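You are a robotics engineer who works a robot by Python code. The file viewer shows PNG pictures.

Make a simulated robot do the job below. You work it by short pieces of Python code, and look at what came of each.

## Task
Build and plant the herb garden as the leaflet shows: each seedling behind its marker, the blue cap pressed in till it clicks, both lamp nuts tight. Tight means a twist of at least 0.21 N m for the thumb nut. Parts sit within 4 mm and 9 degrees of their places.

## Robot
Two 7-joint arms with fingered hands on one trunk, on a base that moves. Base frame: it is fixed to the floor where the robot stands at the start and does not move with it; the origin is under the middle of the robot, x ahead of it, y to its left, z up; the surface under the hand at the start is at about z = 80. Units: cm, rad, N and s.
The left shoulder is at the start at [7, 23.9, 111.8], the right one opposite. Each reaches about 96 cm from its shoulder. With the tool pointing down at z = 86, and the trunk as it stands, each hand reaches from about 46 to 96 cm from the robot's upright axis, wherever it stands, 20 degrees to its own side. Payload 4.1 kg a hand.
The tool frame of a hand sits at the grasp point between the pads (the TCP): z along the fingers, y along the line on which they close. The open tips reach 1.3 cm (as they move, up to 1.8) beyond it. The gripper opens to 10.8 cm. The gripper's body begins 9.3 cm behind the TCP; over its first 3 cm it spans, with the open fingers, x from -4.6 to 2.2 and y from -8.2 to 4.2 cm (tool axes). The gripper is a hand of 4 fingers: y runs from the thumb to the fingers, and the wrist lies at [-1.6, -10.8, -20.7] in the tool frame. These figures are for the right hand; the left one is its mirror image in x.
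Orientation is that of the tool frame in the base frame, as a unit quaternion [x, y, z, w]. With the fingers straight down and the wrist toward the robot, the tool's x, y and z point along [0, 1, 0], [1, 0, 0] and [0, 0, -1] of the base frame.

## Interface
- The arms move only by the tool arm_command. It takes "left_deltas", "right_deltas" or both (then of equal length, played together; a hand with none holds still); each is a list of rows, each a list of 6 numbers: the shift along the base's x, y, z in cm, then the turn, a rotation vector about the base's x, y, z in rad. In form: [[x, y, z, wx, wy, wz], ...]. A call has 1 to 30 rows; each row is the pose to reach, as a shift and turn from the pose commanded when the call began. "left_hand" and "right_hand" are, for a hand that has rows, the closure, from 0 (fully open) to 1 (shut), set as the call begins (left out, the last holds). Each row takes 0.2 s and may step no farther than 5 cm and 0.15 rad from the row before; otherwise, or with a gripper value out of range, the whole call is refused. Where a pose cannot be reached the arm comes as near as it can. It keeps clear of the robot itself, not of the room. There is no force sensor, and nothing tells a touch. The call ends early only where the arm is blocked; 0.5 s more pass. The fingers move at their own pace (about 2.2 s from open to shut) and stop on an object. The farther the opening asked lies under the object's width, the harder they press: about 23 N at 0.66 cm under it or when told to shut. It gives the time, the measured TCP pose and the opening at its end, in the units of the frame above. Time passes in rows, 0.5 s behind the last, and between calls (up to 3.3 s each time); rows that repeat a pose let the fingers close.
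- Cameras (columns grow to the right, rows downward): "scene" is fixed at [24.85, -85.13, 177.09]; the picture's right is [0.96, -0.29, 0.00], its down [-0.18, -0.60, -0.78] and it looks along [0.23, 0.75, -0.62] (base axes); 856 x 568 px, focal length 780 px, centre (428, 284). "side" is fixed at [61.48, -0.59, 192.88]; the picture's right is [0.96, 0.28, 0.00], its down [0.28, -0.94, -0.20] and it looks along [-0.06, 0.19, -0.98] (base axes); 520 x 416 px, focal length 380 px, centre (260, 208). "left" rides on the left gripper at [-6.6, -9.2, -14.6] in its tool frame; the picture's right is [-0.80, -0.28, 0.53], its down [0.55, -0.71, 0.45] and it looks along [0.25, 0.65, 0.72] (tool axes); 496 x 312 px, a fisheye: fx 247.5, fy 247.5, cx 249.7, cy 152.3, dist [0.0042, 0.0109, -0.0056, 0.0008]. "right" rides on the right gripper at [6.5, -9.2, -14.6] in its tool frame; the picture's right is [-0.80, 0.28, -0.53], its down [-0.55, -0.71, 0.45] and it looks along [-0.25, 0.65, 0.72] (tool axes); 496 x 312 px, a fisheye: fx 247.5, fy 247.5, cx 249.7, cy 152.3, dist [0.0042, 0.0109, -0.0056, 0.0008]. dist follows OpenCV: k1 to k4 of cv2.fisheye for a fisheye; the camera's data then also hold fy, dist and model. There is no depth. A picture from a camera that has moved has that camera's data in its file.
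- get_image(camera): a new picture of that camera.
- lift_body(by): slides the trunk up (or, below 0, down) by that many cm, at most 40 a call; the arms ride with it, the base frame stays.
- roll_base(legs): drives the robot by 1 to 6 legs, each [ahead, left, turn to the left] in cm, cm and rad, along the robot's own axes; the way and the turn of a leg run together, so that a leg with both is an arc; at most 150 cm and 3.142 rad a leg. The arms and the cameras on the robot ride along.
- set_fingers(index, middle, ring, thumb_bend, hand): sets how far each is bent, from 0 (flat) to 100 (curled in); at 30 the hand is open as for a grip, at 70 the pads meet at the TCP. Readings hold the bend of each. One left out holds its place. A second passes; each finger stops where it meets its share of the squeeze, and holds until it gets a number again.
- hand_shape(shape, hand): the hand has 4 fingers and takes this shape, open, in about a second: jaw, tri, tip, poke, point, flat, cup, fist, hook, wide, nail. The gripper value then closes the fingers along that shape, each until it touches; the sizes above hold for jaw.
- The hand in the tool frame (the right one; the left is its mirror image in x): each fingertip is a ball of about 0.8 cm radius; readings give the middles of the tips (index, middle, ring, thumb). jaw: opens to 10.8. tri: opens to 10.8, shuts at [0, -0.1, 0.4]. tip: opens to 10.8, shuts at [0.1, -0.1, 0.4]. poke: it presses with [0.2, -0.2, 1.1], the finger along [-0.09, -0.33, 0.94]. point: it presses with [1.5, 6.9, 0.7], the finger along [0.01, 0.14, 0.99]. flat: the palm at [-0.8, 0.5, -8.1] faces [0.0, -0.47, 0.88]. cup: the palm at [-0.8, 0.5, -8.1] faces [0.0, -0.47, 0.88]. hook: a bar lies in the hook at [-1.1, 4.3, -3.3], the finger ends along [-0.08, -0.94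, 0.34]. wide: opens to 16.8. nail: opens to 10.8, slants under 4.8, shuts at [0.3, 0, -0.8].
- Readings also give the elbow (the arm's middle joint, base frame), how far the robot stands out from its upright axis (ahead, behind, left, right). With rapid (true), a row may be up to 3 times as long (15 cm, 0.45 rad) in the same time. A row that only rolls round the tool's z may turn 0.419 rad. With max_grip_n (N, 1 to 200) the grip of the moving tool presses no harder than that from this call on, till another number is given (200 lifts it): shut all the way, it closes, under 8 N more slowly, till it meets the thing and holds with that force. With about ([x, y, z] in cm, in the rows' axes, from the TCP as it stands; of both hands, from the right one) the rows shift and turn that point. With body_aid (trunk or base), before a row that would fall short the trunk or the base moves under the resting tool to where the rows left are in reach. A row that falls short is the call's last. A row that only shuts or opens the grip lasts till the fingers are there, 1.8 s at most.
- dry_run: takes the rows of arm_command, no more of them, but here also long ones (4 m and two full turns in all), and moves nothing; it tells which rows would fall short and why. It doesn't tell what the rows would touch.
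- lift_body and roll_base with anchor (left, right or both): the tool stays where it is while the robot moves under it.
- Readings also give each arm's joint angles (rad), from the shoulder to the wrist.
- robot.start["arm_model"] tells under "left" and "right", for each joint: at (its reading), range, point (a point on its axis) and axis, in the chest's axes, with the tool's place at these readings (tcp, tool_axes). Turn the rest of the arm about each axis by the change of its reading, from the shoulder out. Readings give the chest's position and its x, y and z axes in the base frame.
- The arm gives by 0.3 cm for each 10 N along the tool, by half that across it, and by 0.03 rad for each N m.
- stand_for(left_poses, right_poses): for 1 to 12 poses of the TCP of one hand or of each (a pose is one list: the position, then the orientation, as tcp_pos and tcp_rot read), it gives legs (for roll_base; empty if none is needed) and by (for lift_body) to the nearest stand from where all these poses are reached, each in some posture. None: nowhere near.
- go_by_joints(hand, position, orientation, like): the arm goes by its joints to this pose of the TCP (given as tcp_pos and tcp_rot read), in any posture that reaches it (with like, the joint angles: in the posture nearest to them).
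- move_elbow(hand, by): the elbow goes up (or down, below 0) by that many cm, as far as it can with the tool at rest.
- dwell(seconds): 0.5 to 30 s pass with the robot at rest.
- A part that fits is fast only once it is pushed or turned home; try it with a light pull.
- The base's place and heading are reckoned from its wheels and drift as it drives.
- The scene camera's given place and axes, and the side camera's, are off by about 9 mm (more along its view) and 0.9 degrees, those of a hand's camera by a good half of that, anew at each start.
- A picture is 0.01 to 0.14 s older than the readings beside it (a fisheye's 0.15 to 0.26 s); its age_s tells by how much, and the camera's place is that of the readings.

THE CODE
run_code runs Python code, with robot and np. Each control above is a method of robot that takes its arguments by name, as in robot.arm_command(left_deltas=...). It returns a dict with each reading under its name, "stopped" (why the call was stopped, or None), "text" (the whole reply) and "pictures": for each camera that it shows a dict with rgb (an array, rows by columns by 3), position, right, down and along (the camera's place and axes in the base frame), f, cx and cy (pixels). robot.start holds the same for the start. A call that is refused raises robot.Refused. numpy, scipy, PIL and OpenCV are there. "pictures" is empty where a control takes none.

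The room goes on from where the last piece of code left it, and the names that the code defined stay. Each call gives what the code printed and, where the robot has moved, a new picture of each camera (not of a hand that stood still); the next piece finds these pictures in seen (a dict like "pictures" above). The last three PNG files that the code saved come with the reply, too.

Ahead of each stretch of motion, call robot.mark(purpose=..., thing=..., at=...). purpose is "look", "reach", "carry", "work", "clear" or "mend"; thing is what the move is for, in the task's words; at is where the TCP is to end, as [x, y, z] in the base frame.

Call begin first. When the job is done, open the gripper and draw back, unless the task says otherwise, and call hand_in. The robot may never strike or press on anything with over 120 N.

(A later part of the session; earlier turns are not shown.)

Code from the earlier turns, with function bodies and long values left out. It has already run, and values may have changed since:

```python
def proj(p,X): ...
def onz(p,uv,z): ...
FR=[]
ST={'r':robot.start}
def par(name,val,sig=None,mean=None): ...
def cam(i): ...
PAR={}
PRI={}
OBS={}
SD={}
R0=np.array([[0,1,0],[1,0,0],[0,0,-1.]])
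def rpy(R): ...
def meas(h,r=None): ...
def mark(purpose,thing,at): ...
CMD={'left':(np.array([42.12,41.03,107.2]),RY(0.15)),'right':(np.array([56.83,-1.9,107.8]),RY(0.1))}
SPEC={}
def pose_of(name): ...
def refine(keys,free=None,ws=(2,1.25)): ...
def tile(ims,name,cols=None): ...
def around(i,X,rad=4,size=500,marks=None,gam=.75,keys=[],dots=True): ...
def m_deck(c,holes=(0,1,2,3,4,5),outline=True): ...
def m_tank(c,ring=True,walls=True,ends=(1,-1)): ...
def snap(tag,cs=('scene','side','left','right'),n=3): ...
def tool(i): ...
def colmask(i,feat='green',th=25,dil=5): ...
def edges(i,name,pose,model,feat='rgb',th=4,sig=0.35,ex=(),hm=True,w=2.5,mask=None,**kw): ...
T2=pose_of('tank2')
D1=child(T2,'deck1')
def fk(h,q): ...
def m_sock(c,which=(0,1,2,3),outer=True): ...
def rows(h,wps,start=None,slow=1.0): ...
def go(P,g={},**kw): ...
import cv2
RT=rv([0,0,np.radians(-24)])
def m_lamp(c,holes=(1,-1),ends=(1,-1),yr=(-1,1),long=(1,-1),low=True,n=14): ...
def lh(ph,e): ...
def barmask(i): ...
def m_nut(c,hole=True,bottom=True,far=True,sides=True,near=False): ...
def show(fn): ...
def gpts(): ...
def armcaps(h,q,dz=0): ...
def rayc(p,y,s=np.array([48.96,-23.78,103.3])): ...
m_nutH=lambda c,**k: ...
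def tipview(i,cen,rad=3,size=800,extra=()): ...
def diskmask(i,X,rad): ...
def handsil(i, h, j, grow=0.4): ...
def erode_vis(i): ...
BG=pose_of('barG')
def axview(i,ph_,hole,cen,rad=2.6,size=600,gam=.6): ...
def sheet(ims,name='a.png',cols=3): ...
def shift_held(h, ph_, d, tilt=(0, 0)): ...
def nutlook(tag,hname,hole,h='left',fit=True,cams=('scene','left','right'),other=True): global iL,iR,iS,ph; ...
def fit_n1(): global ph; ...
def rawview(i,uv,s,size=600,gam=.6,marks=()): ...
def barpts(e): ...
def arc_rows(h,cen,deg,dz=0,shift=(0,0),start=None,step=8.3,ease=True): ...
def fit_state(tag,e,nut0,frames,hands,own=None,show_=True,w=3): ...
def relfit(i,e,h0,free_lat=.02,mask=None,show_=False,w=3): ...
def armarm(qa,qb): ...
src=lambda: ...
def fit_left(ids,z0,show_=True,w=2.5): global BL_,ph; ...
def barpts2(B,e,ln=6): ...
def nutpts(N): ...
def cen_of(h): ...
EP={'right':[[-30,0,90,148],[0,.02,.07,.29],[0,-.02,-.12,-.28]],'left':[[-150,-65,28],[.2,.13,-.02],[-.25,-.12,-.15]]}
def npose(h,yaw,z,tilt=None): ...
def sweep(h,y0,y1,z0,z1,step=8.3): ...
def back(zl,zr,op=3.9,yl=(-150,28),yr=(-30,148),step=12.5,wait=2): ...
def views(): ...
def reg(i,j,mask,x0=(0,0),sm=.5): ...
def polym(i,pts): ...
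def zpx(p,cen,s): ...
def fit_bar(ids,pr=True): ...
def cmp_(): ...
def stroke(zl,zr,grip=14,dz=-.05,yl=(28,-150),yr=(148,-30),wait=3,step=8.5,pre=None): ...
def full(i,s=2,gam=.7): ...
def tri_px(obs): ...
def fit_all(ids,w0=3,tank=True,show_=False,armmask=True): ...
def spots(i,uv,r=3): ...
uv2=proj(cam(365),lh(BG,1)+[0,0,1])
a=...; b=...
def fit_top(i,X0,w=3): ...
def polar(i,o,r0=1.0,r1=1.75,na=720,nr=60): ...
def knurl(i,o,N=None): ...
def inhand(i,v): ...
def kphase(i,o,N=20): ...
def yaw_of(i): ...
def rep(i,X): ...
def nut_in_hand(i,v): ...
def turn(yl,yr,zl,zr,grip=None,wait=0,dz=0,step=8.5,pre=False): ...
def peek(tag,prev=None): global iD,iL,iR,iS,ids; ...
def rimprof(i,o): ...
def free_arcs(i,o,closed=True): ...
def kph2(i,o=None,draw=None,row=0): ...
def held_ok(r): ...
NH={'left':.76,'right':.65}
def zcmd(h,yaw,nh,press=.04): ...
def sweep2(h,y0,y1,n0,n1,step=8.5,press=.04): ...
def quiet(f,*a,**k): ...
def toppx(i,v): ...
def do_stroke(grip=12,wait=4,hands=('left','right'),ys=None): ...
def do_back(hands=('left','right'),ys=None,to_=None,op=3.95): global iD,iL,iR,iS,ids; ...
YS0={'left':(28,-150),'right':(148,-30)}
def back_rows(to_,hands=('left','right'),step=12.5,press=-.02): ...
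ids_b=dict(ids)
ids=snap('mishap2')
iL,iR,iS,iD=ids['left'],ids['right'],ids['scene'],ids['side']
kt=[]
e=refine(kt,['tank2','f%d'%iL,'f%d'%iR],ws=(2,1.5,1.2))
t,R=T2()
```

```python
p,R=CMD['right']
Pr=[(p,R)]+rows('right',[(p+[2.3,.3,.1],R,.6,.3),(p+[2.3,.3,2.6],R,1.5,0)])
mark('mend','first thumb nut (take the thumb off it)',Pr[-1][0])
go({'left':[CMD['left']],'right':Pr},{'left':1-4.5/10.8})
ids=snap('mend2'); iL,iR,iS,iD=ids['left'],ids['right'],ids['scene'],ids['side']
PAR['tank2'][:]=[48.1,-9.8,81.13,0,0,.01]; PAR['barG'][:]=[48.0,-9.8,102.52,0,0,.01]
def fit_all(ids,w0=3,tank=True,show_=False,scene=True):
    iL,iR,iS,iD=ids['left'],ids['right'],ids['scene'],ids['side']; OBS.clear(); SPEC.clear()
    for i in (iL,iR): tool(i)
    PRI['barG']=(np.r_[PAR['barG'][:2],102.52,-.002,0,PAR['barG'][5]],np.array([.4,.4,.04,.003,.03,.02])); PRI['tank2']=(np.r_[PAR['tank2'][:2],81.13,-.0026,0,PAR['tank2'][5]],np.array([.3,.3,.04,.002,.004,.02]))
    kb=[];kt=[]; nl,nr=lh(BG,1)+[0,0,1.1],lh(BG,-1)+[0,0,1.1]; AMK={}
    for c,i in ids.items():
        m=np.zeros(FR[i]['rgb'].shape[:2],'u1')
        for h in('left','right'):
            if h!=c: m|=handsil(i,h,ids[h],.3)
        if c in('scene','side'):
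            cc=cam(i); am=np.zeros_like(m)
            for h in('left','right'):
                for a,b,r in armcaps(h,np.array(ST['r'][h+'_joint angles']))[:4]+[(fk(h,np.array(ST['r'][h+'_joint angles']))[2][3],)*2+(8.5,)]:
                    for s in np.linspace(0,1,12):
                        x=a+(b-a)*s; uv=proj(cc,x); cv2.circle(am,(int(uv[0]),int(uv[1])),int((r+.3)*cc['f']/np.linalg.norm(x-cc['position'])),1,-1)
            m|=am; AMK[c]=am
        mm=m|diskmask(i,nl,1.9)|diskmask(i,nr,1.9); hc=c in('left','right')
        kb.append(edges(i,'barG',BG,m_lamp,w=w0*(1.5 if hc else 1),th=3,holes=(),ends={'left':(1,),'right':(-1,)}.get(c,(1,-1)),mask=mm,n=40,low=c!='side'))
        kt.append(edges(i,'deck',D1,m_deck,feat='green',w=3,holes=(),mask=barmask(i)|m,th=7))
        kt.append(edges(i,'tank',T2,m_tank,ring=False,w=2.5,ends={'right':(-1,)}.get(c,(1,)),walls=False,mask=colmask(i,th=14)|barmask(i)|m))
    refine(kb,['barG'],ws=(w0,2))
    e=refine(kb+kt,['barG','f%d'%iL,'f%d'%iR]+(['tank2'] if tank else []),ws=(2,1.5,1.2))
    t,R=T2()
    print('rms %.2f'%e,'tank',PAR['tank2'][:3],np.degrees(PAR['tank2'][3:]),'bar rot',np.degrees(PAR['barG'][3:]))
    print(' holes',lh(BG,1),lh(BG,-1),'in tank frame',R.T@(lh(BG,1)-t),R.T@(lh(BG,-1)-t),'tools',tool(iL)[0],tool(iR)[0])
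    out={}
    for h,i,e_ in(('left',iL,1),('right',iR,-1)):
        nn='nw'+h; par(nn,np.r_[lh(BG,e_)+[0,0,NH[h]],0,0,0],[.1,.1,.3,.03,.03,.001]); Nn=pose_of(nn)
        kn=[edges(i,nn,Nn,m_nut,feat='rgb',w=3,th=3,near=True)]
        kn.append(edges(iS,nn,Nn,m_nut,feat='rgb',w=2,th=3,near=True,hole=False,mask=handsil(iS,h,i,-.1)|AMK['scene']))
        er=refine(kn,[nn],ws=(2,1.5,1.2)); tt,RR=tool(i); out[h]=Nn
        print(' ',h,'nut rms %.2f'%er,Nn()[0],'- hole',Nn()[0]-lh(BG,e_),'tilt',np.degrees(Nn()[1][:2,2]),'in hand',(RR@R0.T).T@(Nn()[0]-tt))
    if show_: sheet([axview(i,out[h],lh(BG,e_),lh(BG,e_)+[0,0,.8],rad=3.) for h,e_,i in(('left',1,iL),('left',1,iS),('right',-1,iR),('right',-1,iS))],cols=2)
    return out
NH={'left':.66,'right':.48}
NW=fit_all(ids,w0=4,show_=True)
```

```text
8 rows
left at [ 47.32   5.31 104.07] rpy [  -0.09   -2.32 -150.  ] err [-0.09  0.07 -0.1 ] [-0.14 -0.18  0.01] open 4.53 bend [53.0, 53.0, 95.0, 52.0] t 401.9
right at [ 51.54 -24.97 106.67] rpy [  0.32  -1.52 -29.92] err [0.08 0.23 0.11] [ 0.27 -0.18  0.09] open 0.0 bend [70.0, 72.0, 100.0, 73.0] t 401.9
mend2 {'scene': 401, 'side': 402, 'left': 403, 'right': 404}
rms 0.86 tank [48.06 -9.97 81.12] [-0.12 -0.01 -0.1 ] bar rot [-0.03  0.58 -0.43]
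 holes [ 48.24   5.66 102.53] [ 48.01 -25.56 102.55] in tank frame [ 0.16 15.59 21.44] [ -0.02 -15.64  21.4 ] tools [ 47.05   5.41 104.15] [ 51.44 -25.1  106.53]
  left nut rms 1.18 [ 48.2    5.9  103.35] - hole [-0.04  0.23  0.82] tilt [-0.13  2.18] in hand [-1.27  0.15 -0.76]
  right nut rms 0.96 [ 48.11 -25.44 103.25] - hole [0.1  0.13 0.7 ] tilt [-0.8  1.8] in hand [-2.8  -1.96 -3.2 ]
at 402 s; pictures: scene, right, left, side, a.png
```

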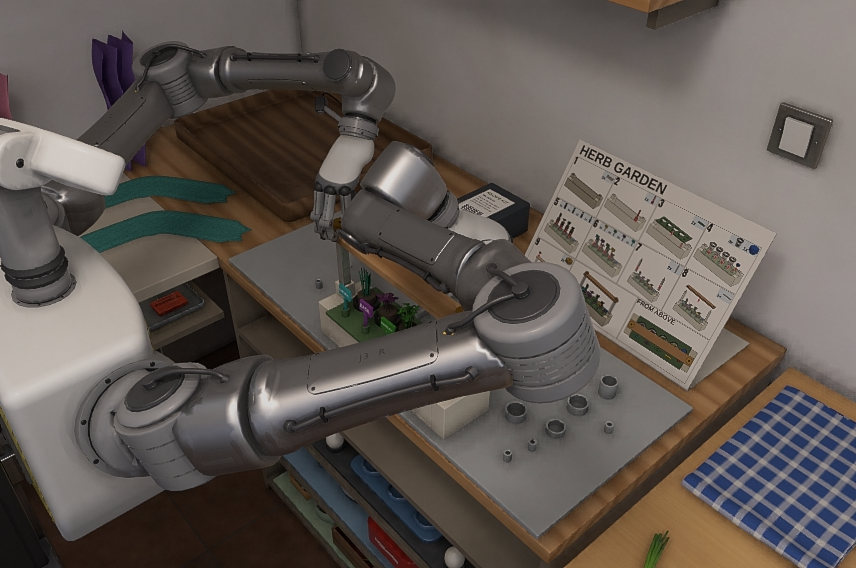

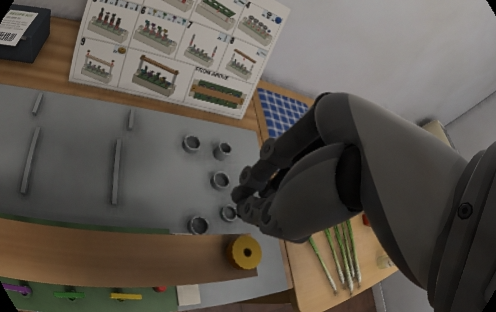

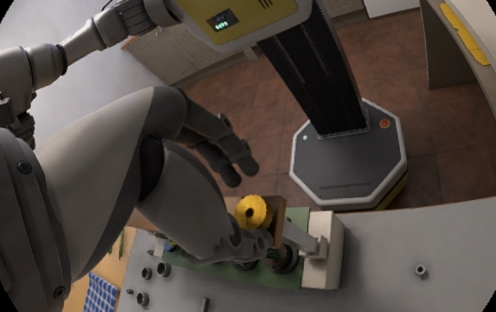

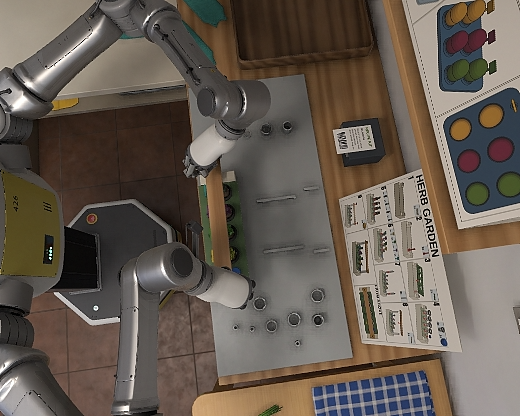

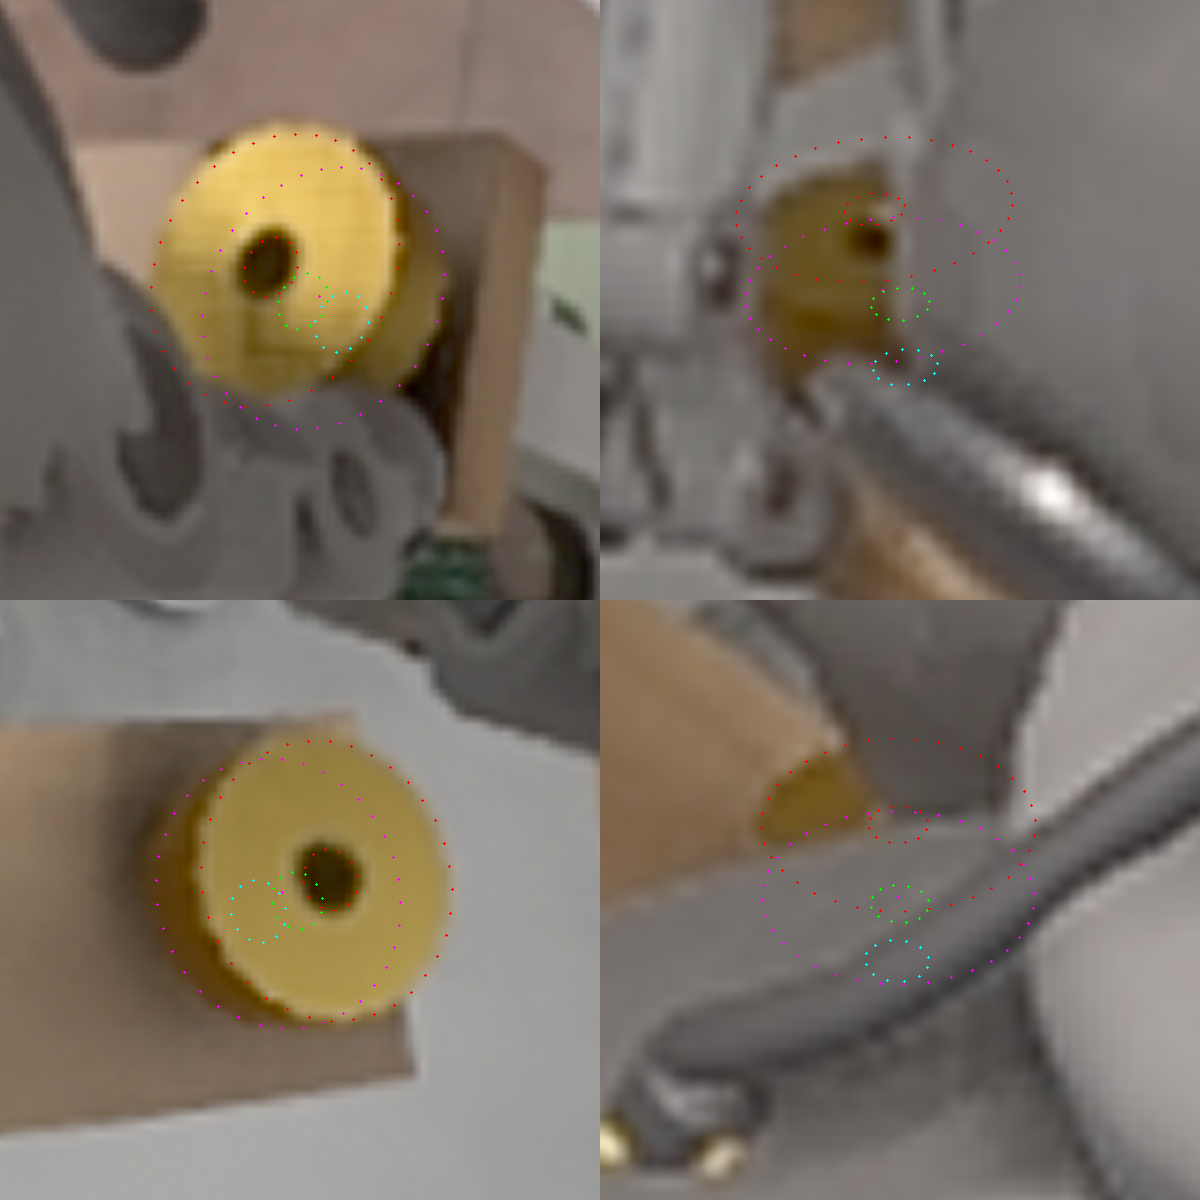

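```python
HOLE={'right':np.array([48.02,-25.5,102.55]),'left':np.array([48.2,5.65,102.49])}
def swing(h,y0,y1,z,step=8.4):
    n=int(np.ceil(abs(y1-y0)/step))+1; v=np.ones(n); v[0]=v[-1]=.5; s=np.cumsum(v)/v.sum()
    return [npose(h,y0+(y1-y0)*a,z) for a in s]
p,R=CMD['left']; q,Q=CMD['right']
Pl=[(p+[.45,.1,.3],R),(p+[.6,.15,1.3],R)]+swing('left',-150,28,106.4,12)
Pr=[(q,Q),(q+[-1,-.1,0],Q)]+swing('right',-30,148,106.2,12)
Pr=[(a+(q+[-1,-.1,0]-npose('right',-30,106.2)[0])*max(0,1-(k-1)/5),b) if k>=2 else (a,b) for k,(a,b) in enumerate(Pr)]
mark('mend','both thumb nuts (new grip)',Pr[-1][0])
go({'left':Pl,'right':Pr},{'right':1-3.95/10.8,'left':1-3.95/10.8},rapid=True)
ids=snap('mend3'); iL,iR,iS,iD=ids['left'],ids['right'],ids['scene'],ids['side']
NW=fit_all(ids,w0=3,show_=True)
print(ST['r']['left_joint angles'],ST['r']['right_joint angles'])
```

```text
18 rows
left at [ 48.35   5.87 106.39] rpy [-0.27 -2.4  28.05] err [-0.23 -0.   -0.01] [0.03 0.02 0.05] open 4.0 bend [55.0, 55.0, 95.0, 55.0] t 406.1
right at [ 47.99 -25.22 106.3 ] rpy [ -0.28  -1.89 148.05] err [-0.01  0.25  0.1 ] [0.44 0.18 0.04] open 3.89 bend [55.0, 55.0, 95.0, 56.0] t 406.1
mend3 {'scene': 405, 'side': 406, 'left': 407, 'right': 408}
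rms 0.78 tank [ 48.07 -10.04  81.15] [-0.05  0.09  0.28] bar rot [-0.01  0.16 -0.37]
 holes [ 48.23   5.57 102.49] [ 48.03 -25.66 102.5 ] in tank frame [ 0.2  15.59 21.35] [ -0.15 -15.64  21.33] tools [ 48.65   5.85 106.34] [ 48.06 -25.23 106.34]
  left nut rms 0.91 [ 48.17   5.51 103.13] - hole [-0.06 -0.05  0.64] tilt [-2.28  0.48] in hand [-0.73 -0.07 -3.18]
  right nut rms 0.92 [ 48.15 -25.47 103.02] - hole [0.13 0.19 0.52] tilt [ 0.5  -1.79] in hand [-0.32  0.17 -3.32]
[2.068, 1.026, -1.71, 2.398, 1.37, -1.541, 2.253] [1.546, 1.059, -1.077, 1.67, 2.48, -1.768, -1.452]
at 406 s; pictures: scene, right, left, side, a.png
```

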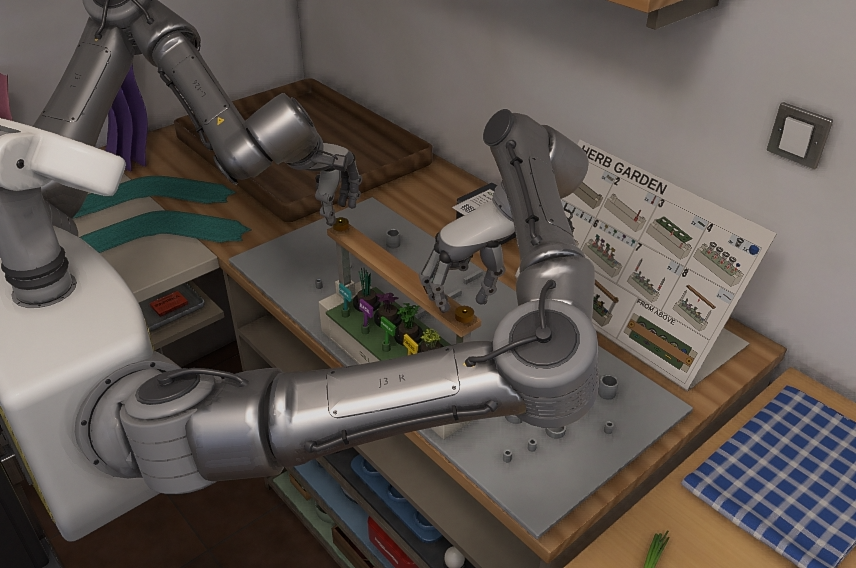

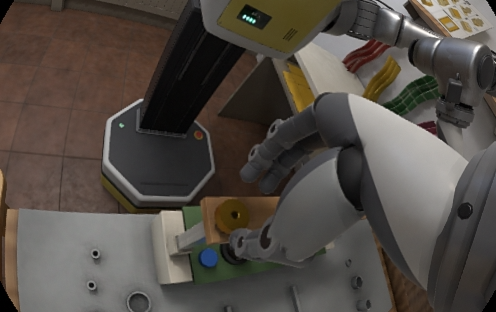

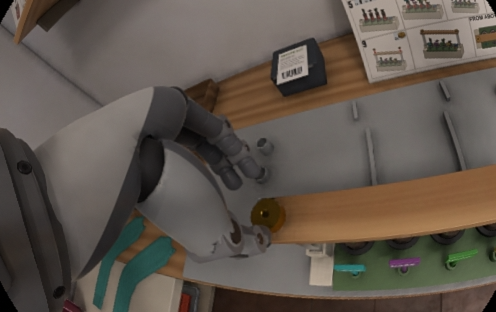

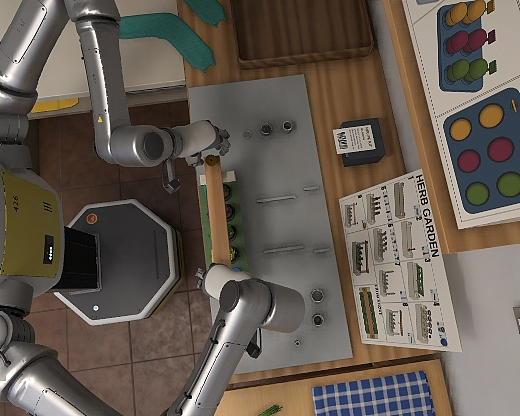

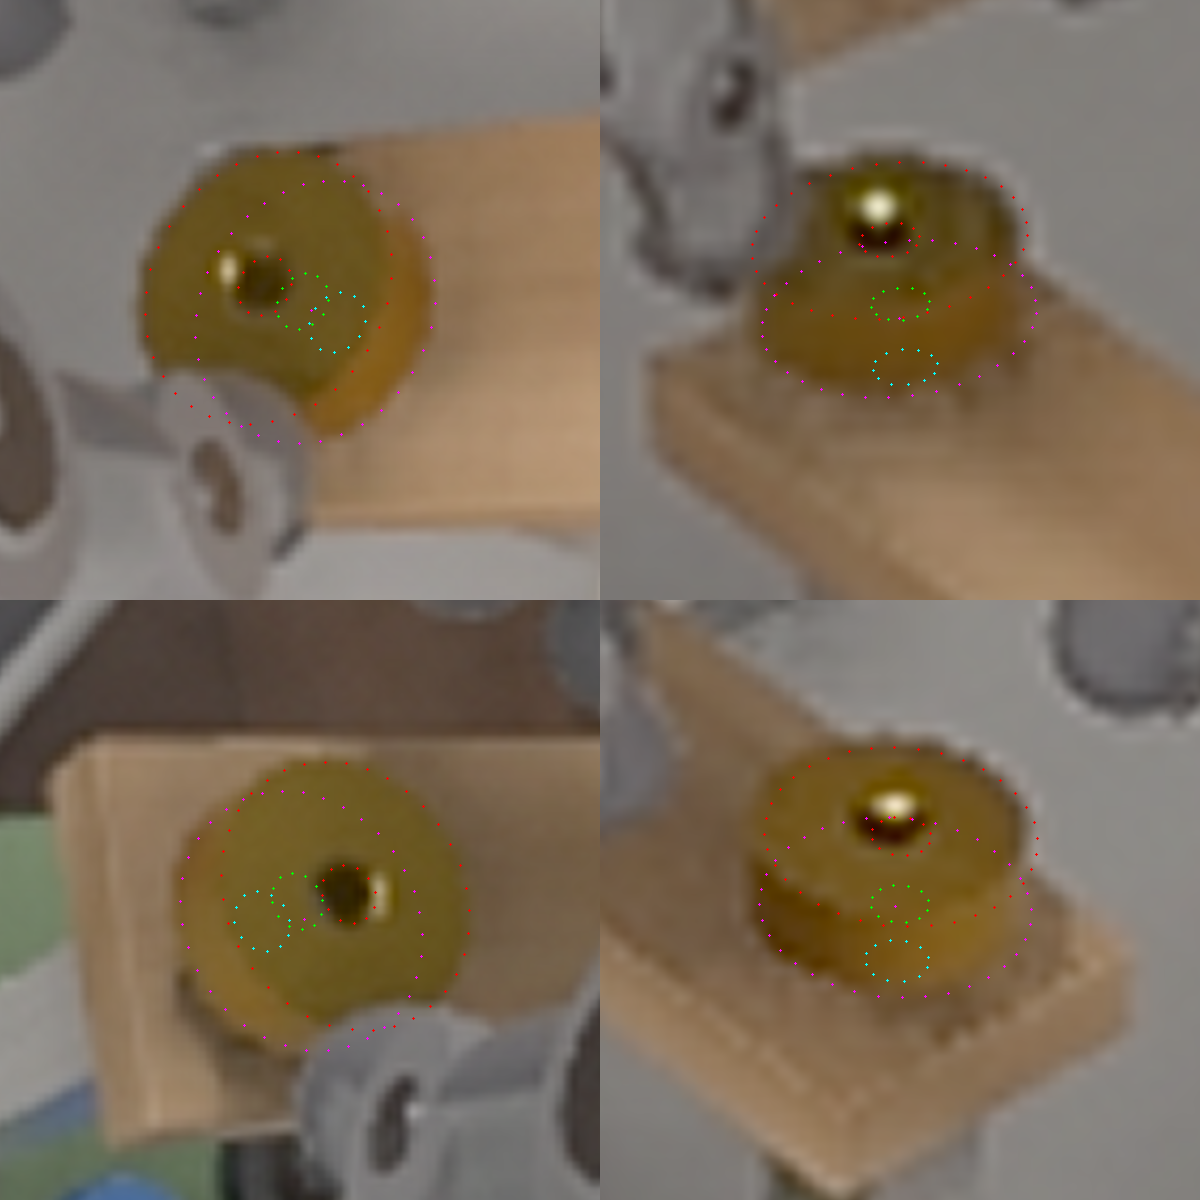

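```python
keep=PAR['tank2'].copy(); keepH={h:v.copy() for h,v in HOLE.items()}
PAR['tank2'][:]=[48.3,-9.7,81.14,-.002,.002,np.radians(3.0)]
HOLE={'right':np.array([49.04,-25.15,102.56]),'left':np.array([47.60,5.88,102.48])}
for h,e_,L in(('left',1,[(375,1,104.38),(379,-62,104.38),(383,-143,104.36),(387,28,104.38)]),('right',-1,[(376,121,104.2),(380,58,104.2),(384,-23,104.18),(388,148,104.2)])):
    for i,y,z in L:
        OBS.clear(); SPEC.clear(); tool(i); PAR['f%d'%i][:]=0
        k=[edges(i,'deck',D1,m_deck,feat='green',w=3,holes=(),mask=barmask(i),th=7),edges(i,'tank',T2,m_tank,ring=False,w=2.5,ends=(e_,),walls=False,mask=colmask(i,th=14)|barmask(i)),edges(i,'sock',D1,m_sock,w=1.75,which=(0,1,2,3),th=3,sig=.3,mask=barmask(i))]
        er=refine(k,['f%d'%i],ws=(2,1.5,1.2)); c=npose(h,y,z)[0]
        print(h,y,'rms %.1f'%er,'cmd - true',(c-tool(i)[0]).round(2),'sd',SD['f%d'%i][:3].round(2),'model',[round(float(np.interp(y,EP[h][0],EP[h][k_])),2) for k_ in(1,2)])
PAR['tank2'][:]=keep; HOLE=keepH; OBS.clear(); SPEC.clear()
```

```text
left 1 rms 1.6 cmd - true [ 0.09 -0.17  0.07] sd [0.03 0.03 0.04] model [0.02, -0.14]
left -62 rms 1.3 cmd - true [ 0.08 -0.25  0.15] sd [0.03 0.03 0.05] model [0.13, -0.12]
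left -143 rms 1.3 cmd - true [-0.   -0.2   0.13] sd [0.04 0.05 0.1 ] model [0.19, -0.24]
left 28 rms 1.4 cmd - true [ 0.06 -0.02  0.08] sd [0.03 0.03 0.04] model [-0.02, -0.15]
right 121 rms 1.5 cmd - true [-0.04 -0.29 -0.03] sd [0.03 0.04 0.07] model [0.1, -0.2]
right 58 rms 1.5 cmd - true [-0.08 -0.11 -0.05] sd [0.03 0.02 0.05] model [0.02, -0.12]
right -23 rms 1.8 cmd - true [ 0.01  0.08 -0.14] sd [0.03 0.04 0.05] model [-0.05, -0.08]
right 148 rms 1.3 cmd - true [ 0.21 -0.25 -0.28] sd [0.05 0.04 0.1 ] model [0.14, -0.25]
at 406 s; pictures: none, as the robot has not moved
```

```python
EP={'left':[[-150,-62,0,28],[.15,.08,.04,-.03],[-.19,-.22,-.15,-.08]],'right':[[-30,58,121,148],[-.02,-.06,-.02,.08],[-.02,-.11,-.25,-.23]]}
EZ={'left':([-150,30],[-.1,-.1]),'right':([-30,58,121,148],[.08,.07,.1,.2])}
OH={'left':np.array([-.12,0,-.5]),'right':np.array([-.12,0.0,-.5])}
TILT={'right':(-1.5,0.),'left':(-1.8,0.)}
HOLE={'right':np.array([48.09,-25.56,102.53]),'left':np.array([48.2,5.55,102.49])}
NH={'left':.64,'right':.5}; PITCH=.125
P={}
for h,y in(('left',28),('right',148)):
    p,R=npose(h,y,zcmd(h,y,NH[h],0)); P[h]=rows(h,[(p+[0,0,1.3],R,1.2,.3),(p,R,1.0,0)])
mark('mend','both thumb nuts (new grip)',P['right'][-1][0])
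go(P)
ids=snap('regrip2'); iL,iR,iS,iD=ids['left'],ids['right'],ids['scene'],ids['side']
NW=fit_all(ids,w0=2)
def inh(i,h,zrel):
    # nut centre in the hand from its top pixel, given its height in the hand
    px,e=toppx(i,[-.15,0,zrel]); t,R=tool(i); X=onz(cam(i),px,t[2]+zrel+PAR['ndim'][1]); return ((R@R0.T).T@(X-t))[:2].round(2),px.round(1),round(e,1)
for h,i in(('left',iL),('right',iR)): print(h,inh(i,h,HOLE[h][2]+NH[h]-tool(i)[0][2]),'z',HOLE[h][2]+NH[h]-tool(i)[0][2])
a=tipview(iL,tool(iL)[0]+[0,0,-.5],3.6); b=tipview(iR,tool(iR)[0]+[0,0,-.5],3.6); sheet([a,b])
```

```text
3 rows
left at [ 47.98   5.41 103.77] rpy [ 0.2  -1.63 27.93] err [-0.28 -0.11 -0.38] [ 0.09  0.24 -0.06] open 4.0 bend [55.0, 55.0, 95.0, 55.0] t 407.2
right at [ 48.13 -25.53 104.02] rpy [  0.14  -1.94 147.88] err [0.05 0.2  0.27] [ 0.12  0.45 -0.11] open 3.89 bend [55.0, 55.0, 95.0, 56.0] t 407.2
Traceback (most recent call last):
  File "code246", line 12, in <module>
    ids=snap('regrip2'); iL,iR,iS,iD=ids['left'],ids['right'],ids['scene'],ids['side']
  File "code17", line 20, in snap
    ids=keep(pics,tag); ST['ids']={**ST.get('ids',{}),**ids}; print(tag,ids); return ids
TypeError: 'numpy.ndarray' object is not callable
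at 407 s; pictures: scene, right, left, side
```

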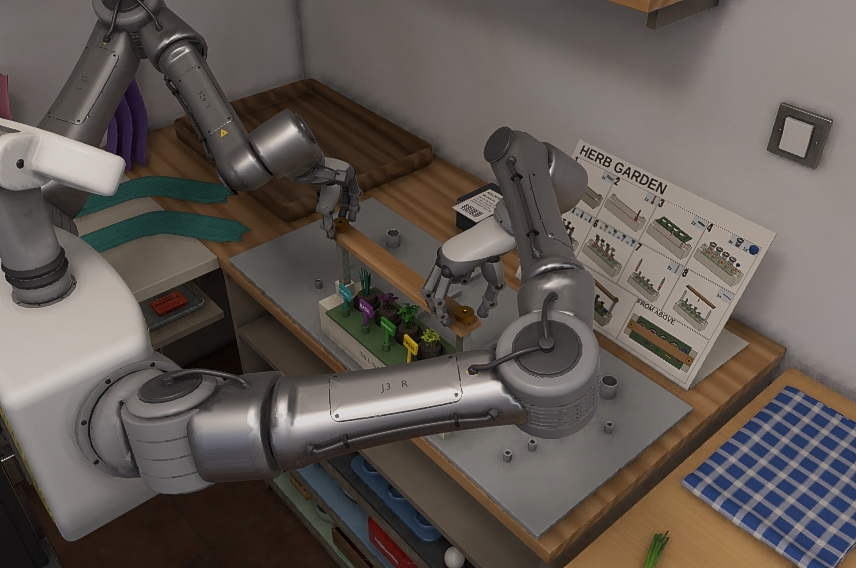

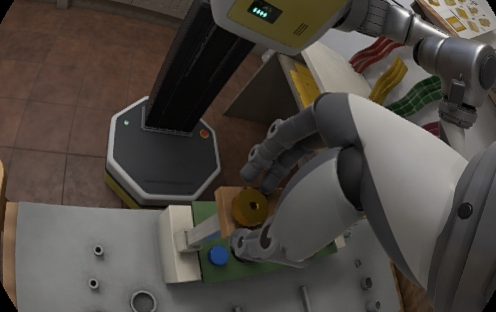

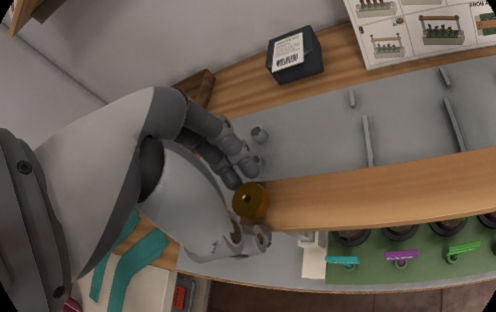

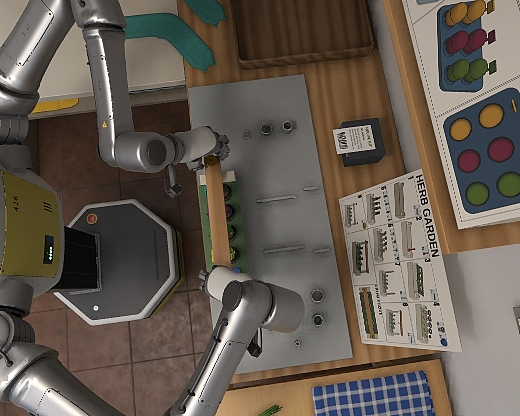

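```python
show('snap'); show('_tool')
import dis; dis.dis(snap)
f=FR[408]; print({k:(v if not(isinstance(v,np.ndarray) and v.ndim>=2 and v.size>20) else (v.shape,v.dtype)) for k,v in f.items()})
g=robot.get_image(camera='right')['pictures']['right']; print({k:v for k,v in g.items() if k!='rgb'})
print(ST['r']['right_tcp_pos'],ST['r']['right_tcp_rot'],meas('right'))
print(FR[405]['position'],FR[405]['right'],robot.get_image(camera='scene')['pictures']['scene']['position'])
```

```text
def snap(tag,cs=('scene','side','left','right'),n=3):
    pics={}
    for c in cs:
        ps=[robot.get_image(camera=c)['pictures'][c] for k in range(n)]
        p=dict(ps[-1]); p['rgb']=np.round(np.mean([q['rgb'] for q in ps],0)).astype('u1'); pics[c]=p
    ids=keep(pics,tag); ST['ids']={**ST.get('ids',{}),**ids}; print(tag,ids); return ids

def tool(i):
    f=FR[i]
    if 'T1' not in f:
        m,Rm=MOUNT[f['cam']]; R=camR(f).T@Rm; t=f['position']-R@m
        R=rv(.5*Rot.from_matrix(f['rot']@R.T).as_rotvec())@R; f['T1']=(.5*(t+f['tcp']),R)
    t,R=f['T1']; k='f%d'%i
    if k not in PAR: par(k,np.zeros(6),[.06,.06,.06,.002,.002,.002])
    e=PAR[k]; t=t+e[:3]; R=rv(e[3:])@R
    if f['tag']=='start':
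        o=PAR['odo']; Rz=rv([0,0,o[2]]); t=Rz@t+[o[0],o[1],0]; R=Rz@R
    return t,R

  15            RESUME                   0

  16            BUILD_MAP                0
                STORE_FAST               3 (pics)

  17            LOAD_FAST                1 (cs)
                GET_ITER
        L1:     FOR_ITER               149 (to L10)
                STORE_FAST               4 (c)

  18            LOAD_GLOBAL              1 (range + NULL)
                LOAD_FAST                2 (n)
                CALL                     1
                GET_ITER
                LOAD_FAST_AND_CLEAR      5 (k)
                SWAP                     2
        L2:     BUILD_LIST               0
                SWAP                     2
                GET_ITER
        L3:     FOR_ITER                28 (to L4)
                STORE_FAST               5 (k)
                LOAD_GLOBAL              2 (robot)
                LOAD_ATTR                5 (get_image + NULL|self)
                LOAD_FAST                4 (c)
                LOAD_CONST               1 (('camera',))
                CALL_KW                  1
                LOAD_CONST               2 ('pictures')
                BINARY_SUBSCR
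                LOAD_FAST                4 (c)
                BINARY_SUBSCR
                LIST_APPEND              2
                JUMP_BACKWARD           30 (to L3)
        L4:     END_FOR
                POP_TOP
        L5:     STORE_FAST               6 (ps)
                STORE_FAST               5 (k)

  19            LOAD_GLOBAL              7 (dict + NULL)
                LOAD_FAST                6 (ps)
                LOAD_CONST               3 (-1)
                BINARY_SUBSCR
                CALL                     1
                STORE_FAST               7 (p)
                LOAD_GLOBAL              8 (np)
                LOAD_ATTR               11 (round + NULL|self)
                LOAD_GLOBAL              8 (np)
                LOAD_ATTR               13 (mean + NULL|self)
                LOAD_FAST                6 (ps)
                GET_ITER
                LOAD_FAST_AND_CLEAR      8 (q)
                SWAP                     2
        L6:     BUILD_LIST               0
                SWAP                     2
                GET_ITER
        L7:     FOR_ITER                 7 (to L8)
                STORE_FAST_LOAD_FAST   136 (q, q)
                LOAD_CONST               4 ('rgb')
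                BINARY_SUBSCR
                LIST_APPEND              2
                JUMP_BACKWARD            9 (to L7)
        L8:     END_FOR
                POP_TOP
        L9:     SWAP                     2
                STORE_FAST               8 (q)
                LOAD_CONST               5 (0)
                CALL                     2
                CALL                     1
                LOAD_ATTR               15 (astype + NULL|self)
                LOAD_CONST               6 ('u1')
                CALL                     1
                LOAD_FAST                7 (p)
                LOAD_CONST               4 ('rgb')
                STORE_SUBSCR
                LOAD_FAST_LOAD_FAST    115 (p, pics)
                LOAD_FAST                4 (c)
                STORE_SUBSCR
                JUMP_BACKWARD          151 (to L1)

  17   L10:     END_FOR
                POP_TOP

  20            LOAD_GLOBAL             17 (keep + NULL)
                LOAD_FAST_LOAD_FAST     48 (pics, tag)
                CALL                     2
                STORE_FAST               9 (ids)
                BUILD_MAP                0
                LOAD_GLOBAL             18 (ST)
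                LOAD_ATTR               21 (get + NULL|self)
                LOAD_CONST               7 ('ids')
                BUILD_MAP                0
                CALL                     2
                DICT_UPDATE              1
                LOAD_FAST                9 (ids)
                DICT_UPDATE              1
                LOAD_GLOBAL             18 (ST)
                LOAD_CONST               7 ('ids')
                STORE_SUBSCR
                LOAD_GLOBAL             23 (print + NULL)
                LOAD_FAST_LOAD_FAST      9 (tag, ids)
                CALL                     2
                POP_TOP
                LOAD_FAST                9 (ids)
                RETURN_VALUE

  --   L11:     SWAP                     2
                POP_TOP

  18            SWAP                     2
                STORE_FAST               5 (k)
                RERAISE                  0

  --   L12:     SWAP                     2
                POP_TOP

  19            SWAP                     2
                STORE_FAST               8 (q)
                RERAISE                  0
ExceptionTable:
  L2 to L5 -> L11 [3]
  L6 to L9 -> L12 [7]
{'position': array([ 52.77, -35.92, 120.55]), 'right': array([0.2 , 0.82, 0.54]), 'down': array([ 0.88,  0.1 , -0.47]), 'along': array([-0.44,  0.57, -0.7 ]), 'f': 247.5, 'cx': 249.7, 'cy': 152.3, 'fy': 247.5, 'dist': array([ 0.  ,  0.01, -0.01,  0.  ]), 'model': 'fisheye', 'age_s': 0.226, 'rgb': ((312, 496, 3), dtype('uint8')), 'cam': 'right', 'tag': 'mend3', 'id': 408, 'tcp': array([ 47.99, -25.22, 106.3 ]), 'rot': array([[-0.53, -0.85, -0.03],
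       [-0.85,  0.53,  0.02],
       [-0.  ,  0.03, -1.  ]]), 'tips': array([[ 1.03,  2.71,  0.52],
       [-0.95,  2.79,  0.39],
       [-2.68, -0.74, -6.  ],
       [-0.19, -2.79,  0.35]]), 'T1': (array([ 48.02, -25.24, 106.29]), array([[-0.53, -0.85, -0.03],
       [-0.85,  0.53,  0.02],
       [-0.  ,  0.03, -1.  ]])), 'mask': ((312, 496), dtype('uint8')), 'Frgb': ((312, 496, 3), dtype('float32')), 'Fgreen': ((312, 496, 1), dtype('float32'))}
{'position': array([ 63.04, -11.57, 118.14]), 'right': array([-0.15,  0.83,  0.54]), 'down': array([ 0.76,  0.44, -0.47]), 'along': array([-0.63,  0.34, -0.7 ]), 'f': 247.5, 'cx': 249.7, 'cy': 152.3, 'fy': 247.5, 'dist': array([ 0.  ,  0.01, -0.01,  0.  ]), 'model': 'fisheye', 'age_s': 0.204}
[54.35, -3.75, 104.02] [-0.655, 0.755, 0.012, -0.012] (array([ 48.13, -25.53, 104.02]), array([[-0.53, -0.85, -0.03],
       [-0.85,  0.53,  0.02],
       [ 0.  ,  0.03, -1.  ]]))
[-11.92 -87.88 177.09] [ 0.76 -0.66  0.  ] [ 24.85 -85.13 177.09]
at 407 s; pictures: none, as the robot has not moved
```

```python
def keep(pics,tag):
    out={}
    for c,p in pics.items():
        f=dict(p)
        for k in('position','right','down','along'): f[k]=RT@np.asarray(p[k],float)
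        f.update(cam=c,tag=tag,id=len(FR))
        if c in('left','right'):
            f['tcp'],f['rot']=meas(c); f['tips']=np.array(ST['r'][c+'_fingertips'],float)
        FR.append(f); out[c]=f['id']
    return out
ids=snap('regrip2'); iL,iR,iS,iD=ids['left'],ids['right'],ids['scene'],ids['side']
print(FR[iS]['position']-FR[405]['position'],FR[iS]['right']-FR[405]['right'],tool(iR)[0],tool(iL)[0])
NW=fit_all(ids,w0=2)
def inh(i,h,zrel):
    px,e=toppx(i,[-.15,0,zrel]); t,R=tool(i); X=onz(cam(i),px,t[2]+zrel+PAR['ndim'][1]); return ((R@R0.T).T@(X-t))[:2].round(2),px.round(1),round(e,1)
for h,i in(('left',iL),('right',iR)): print(h,inh(i,h,HOLE[h][2]+NH[h]-tool(i)[0][2]),'z',HOLE[h][2]+NH[h]-tool(i)[0][2])
a=tipview(iL,tool(iL)[0]+[0,0,-.5],3.6); b=tipview(iR,tool(iR)[0]+[0,0,-.5],3.6); sheet([a,b])
```

```text
regrip2 {'scene': 409, 'side': 410, 'left': 411, 'right': 412}
[0. 0. 0.] [0. 0. 0.] [ 48.16 -25.55 103.93] [ 48.04   5.44 103.88]
rms 0.83 tank [ 48.07 -10.02  81.13] [-0.06  0.08 -0.01] bar rot [-0.11 -0.01 -0.55]
 holes [ 48.26   5.54 102.48] [ 47.96 -25.68 102.54] in tank frame [ 0.16 15.54 21.36] [ -0.13 -15.69  21.39] tools [ 48.21   5.64 103.92] [ 48.05 -25.49 103.87]
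  left nut rms 1.15 [ 48.14   5.56 103.12] - hole [-0.12  0.02  0.64] tilt [-1.11  0.06] in hand [-0.12 -0.04 -0.8 ]
  right nut rms 1.21 [ 48.14 -25.53 103.03] - hole [0.18 0.15 0.49] tilt [ 0.88 -1.04] in hand [-0.13 -0.01 -0.83]
left (array([-0.11, -0.03]), array([247.1, 199.1]), 1.1) z -0.7906016845546731
right (array([-0.13, -0.01]), array([253.7, 205.4]), 0.9) z -0.8355598251101242
at 407 s; pictures: a.png
```

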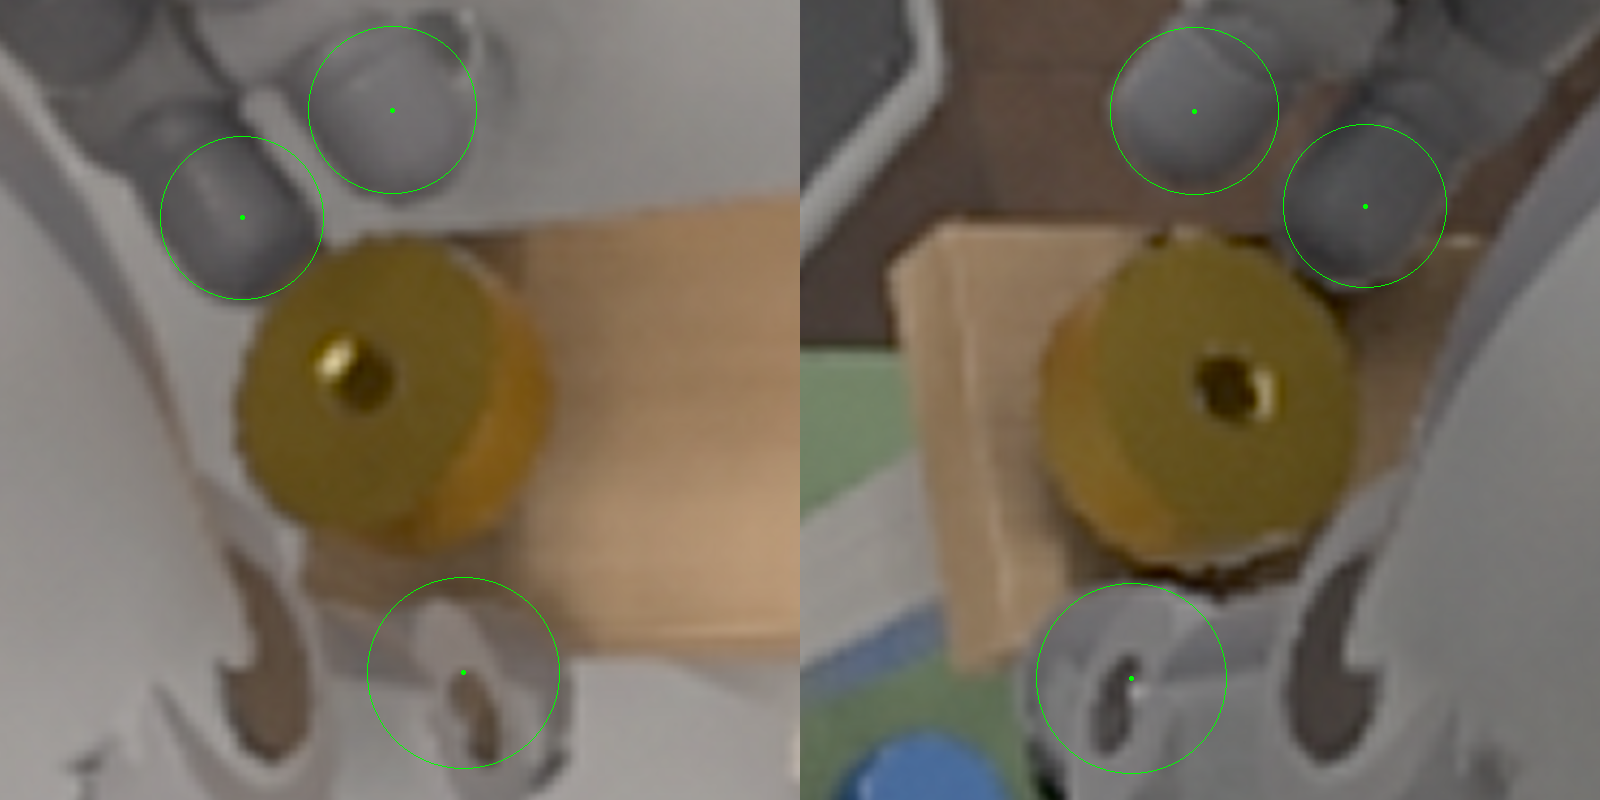

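```python
EZ['left']=([-150,0,30],[-.13,-.13,-.2])
def report(tag='grip'):
    global ids,iL,iR
    ii=quiet(snap,tag,('left','right')); r=ST['r']; ok=True; out={}
    for h in('left','right'):
        i=ii[h]; t=np.array(r[h+'_fingertips']); z=HOLE[h][2]+NH[h]-tool(i)[0][2]; xy,px,e=inh(i,h,z); out[h]=xy
        print(' ',tag,h,'yaw %.0f'%yaw_of(i),'err',(meas(h)[0]-CMD[h][0]).round(2),'open',r[h+'_opening'],'tips y',t[[0,1,3],1],'in hand',xy,'z %.2f'%z,'rms',e)
        if abs(xy[1])>.5 or abs(xy[0]+.15)>.6 or e>1.9 or abs(t[0,1]-t[1,1])>.55: ok=False
    iL,iR=ii['left'],ii['right']; return ok
def grip(op=2.0,force=9,n=3,hands=('left','right')):
    P={h:[npose(h,float(rpy(CMD[h][1])[2]),zcmd(h,float(rpy(CMD[h][1])[2]),NH[h]))]*n for h in hands}
    mark('reach','thumb nuts',P[hands[-1]][-1][0]); quiet(go,P,{h:1-op/10.8 for h in hands},max_grip_n=force)
def twist(deg,hands=('left','right'),step=8.5):
    P={}
    for h in hands:
        y0=round(float(rpy(CMD[h][1])[2]),2); d=PITCH*deg/360
        P[h]=sweep2(h,y0,y0-deg,NH[h],max(NH[h]-d,0),step); NH[h]=max(NH[h]-d,0)
    mark('work','both thumb nuts' if len(hands)==2 else 'thumb nut',P[hands[-1]][-1][0]); quiet(go,P)
grip()
if report('closed'):
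    twist(60); report('60')
a=tipview(iL,tool(iL)[0]+[0,0,-.5],3.6); b=tipview(iR,tool(iR)[0]+[0,0,-.5],3.6); sheet([a,b])
```

```text
closed left yaw 28 err [-0.09  0.2  -0.2 ] open 2.16 tips y [ 1.76  1.65 -2.02] in hand [-0.25 -0.04] z -0.91 rms 1.1
  closed right yaw 148 err [0.   0.22 0.15] open 2.12 tips y [ 1.54  1.83 -2.05] in hand [-0.14  0.04] z -0.75 rms 0.8
  60 left yaw -32 err [-0.01 -0.03 -0.09] open 2.02 tips y [ 1.76  1.61 -1.84] in hand [-0.26  0.01] z -0.90 rms 1.0
  60 right yaw 88 err [0.14 0.12 0.28] open 2.02 tips y [ 1.83  1.83 -2.  ] in hand [-0.31  0.09] z -0.97 rms 1.6
at 411 s; pictures: scene, right, left, side, a.png
```

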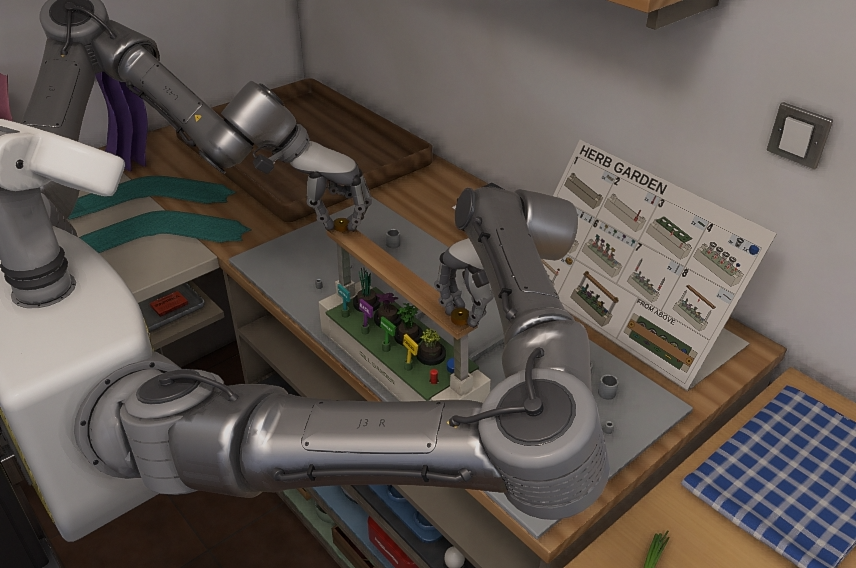

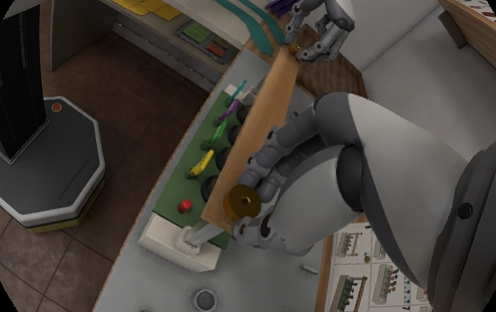

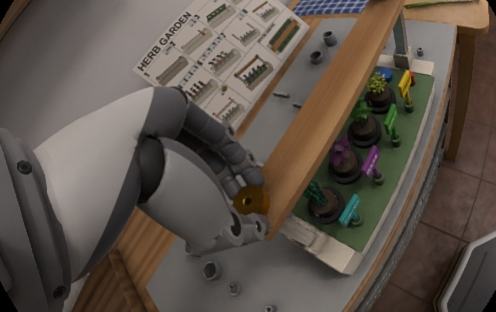

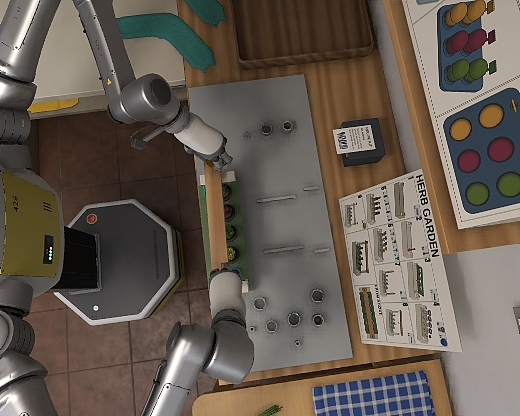

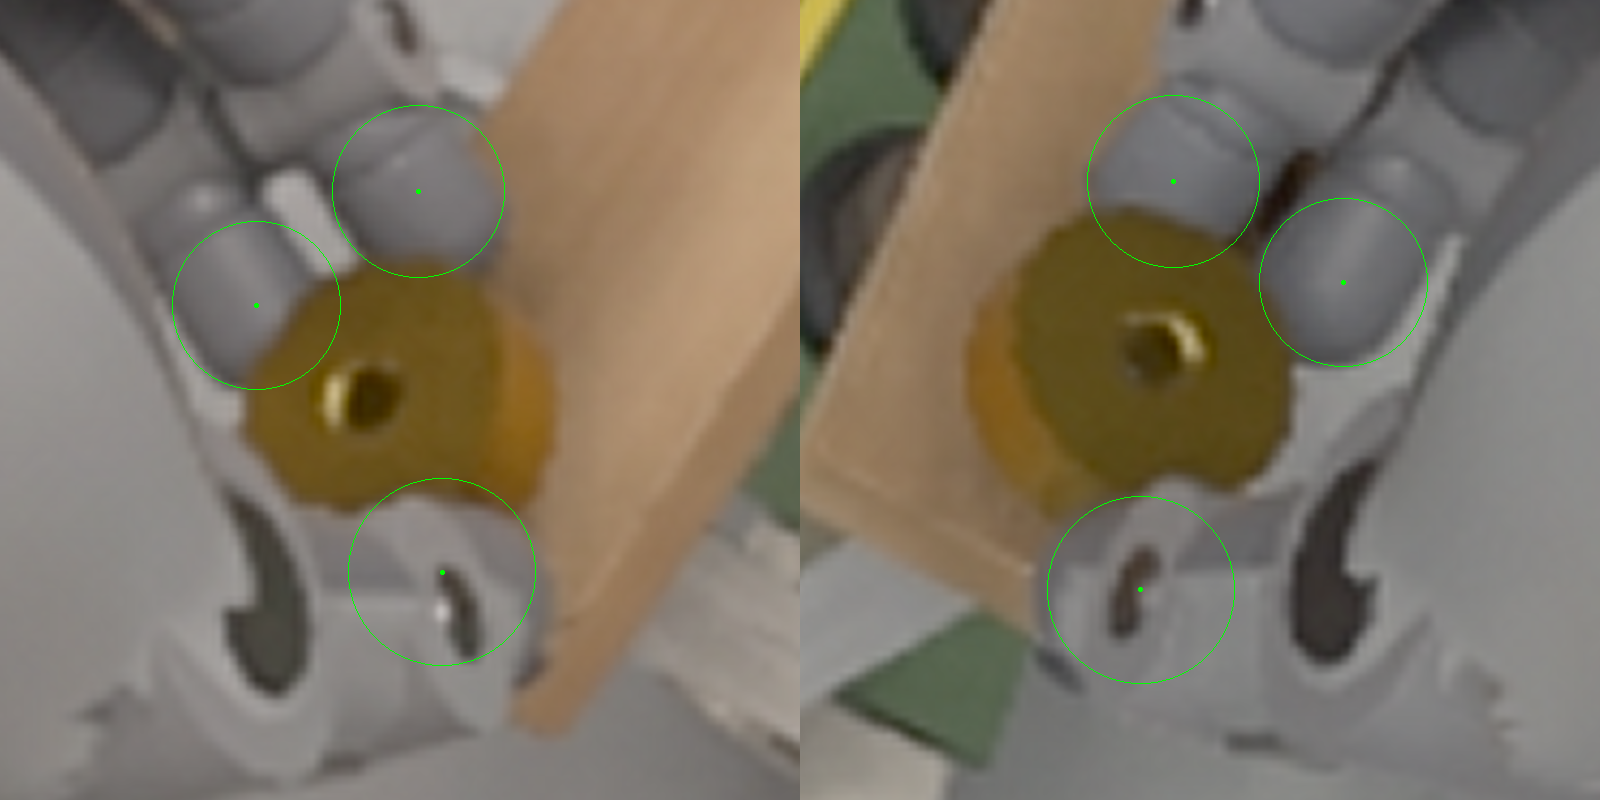

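```python
ids=snap('t60'); iL,iR,iS,iD=ids['left'],ids['right'],ids['scene'],ids['side']
PAR['barG'][0]-=.2; PAR['barG'][5]-=.012
NW=fit_all(ids,w0=4,show_=True)
for i in (412,iR-4,iR): print(i,FR[i]['tag'],FR[i]['cam'],FR[i]['tips'].tolist())
print([(i,FR[i]['tag'],FR[i]['cam']) for i in range(409,len(FR))])
sheet([rawview(i,(247,203),40) for i in (412,414,iR)],'b.png')
```

```text
t60 {'scene': 417, 'side': 418, 'left': 419, 'right': 420}
rms 1.15 tank [48.08 -9.98 81.13] [-0.21 -0.03 -0.1 ] bar rot [-0.27 -3.89 -1.75]
 holes [ 48.16   5.6  102.51] [ 47.2  -25.62 102.59] in tank frame [ 0.07 15.5  21.44] [ -0.84 -15.72  21.41] tools [ 48.31   5.28 104.1 ] [ 48.07 -25.34 103.96]
  left nut rms 0.72 [ 48.22   5.47 103.02] - hole [ 0.07 -0.12  0.5 ] tilt [ 1.01 -3.05] in hand [-0.22  0.11 -1.08]
  right nut rms 1.05 [ 47.39 -25.51 103.03] - hole [0.19 0.1  0.43] tilt [-2.5   0.92] in hand [-0.22  0.67 -0.93]
412 regrip2 right [[1.03, 2.71, 0.52], [-0.95, 2.79, 0.39], [-2.68, -0.74, -6.0], [-0.19, -2.79, 0.35]]
416 60 right [[1.0, 1.83, 0.45], [-0.94, 1.83, 0.34], [-2.66, -0.81, -5.98], [-0.02, -2.0, 0.4]]
420 t60 right [[1.0, 1.83, 0.45], [-0.94, 1.83, 0.34], [-2.66, -0.81, -5.98], [-0.02, -2.0, 0.4]]
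[(409, 'regrip2', 'scene'), (410, 'regrip2', 'side'), (411, 'regrip2', 'left'), (412, 'regrip2', 'right'), (413, 'closed', 'left'), (414, 'closed', 'right'), (415, '60', 'left'), (416, '60', 'right'), (417, 't60', 'scene'), (418, 't60', 'side'), (419, 't60', 'left'), (420, 't60', 'right')]
at 411 s; pictures: a.png, b.png
```

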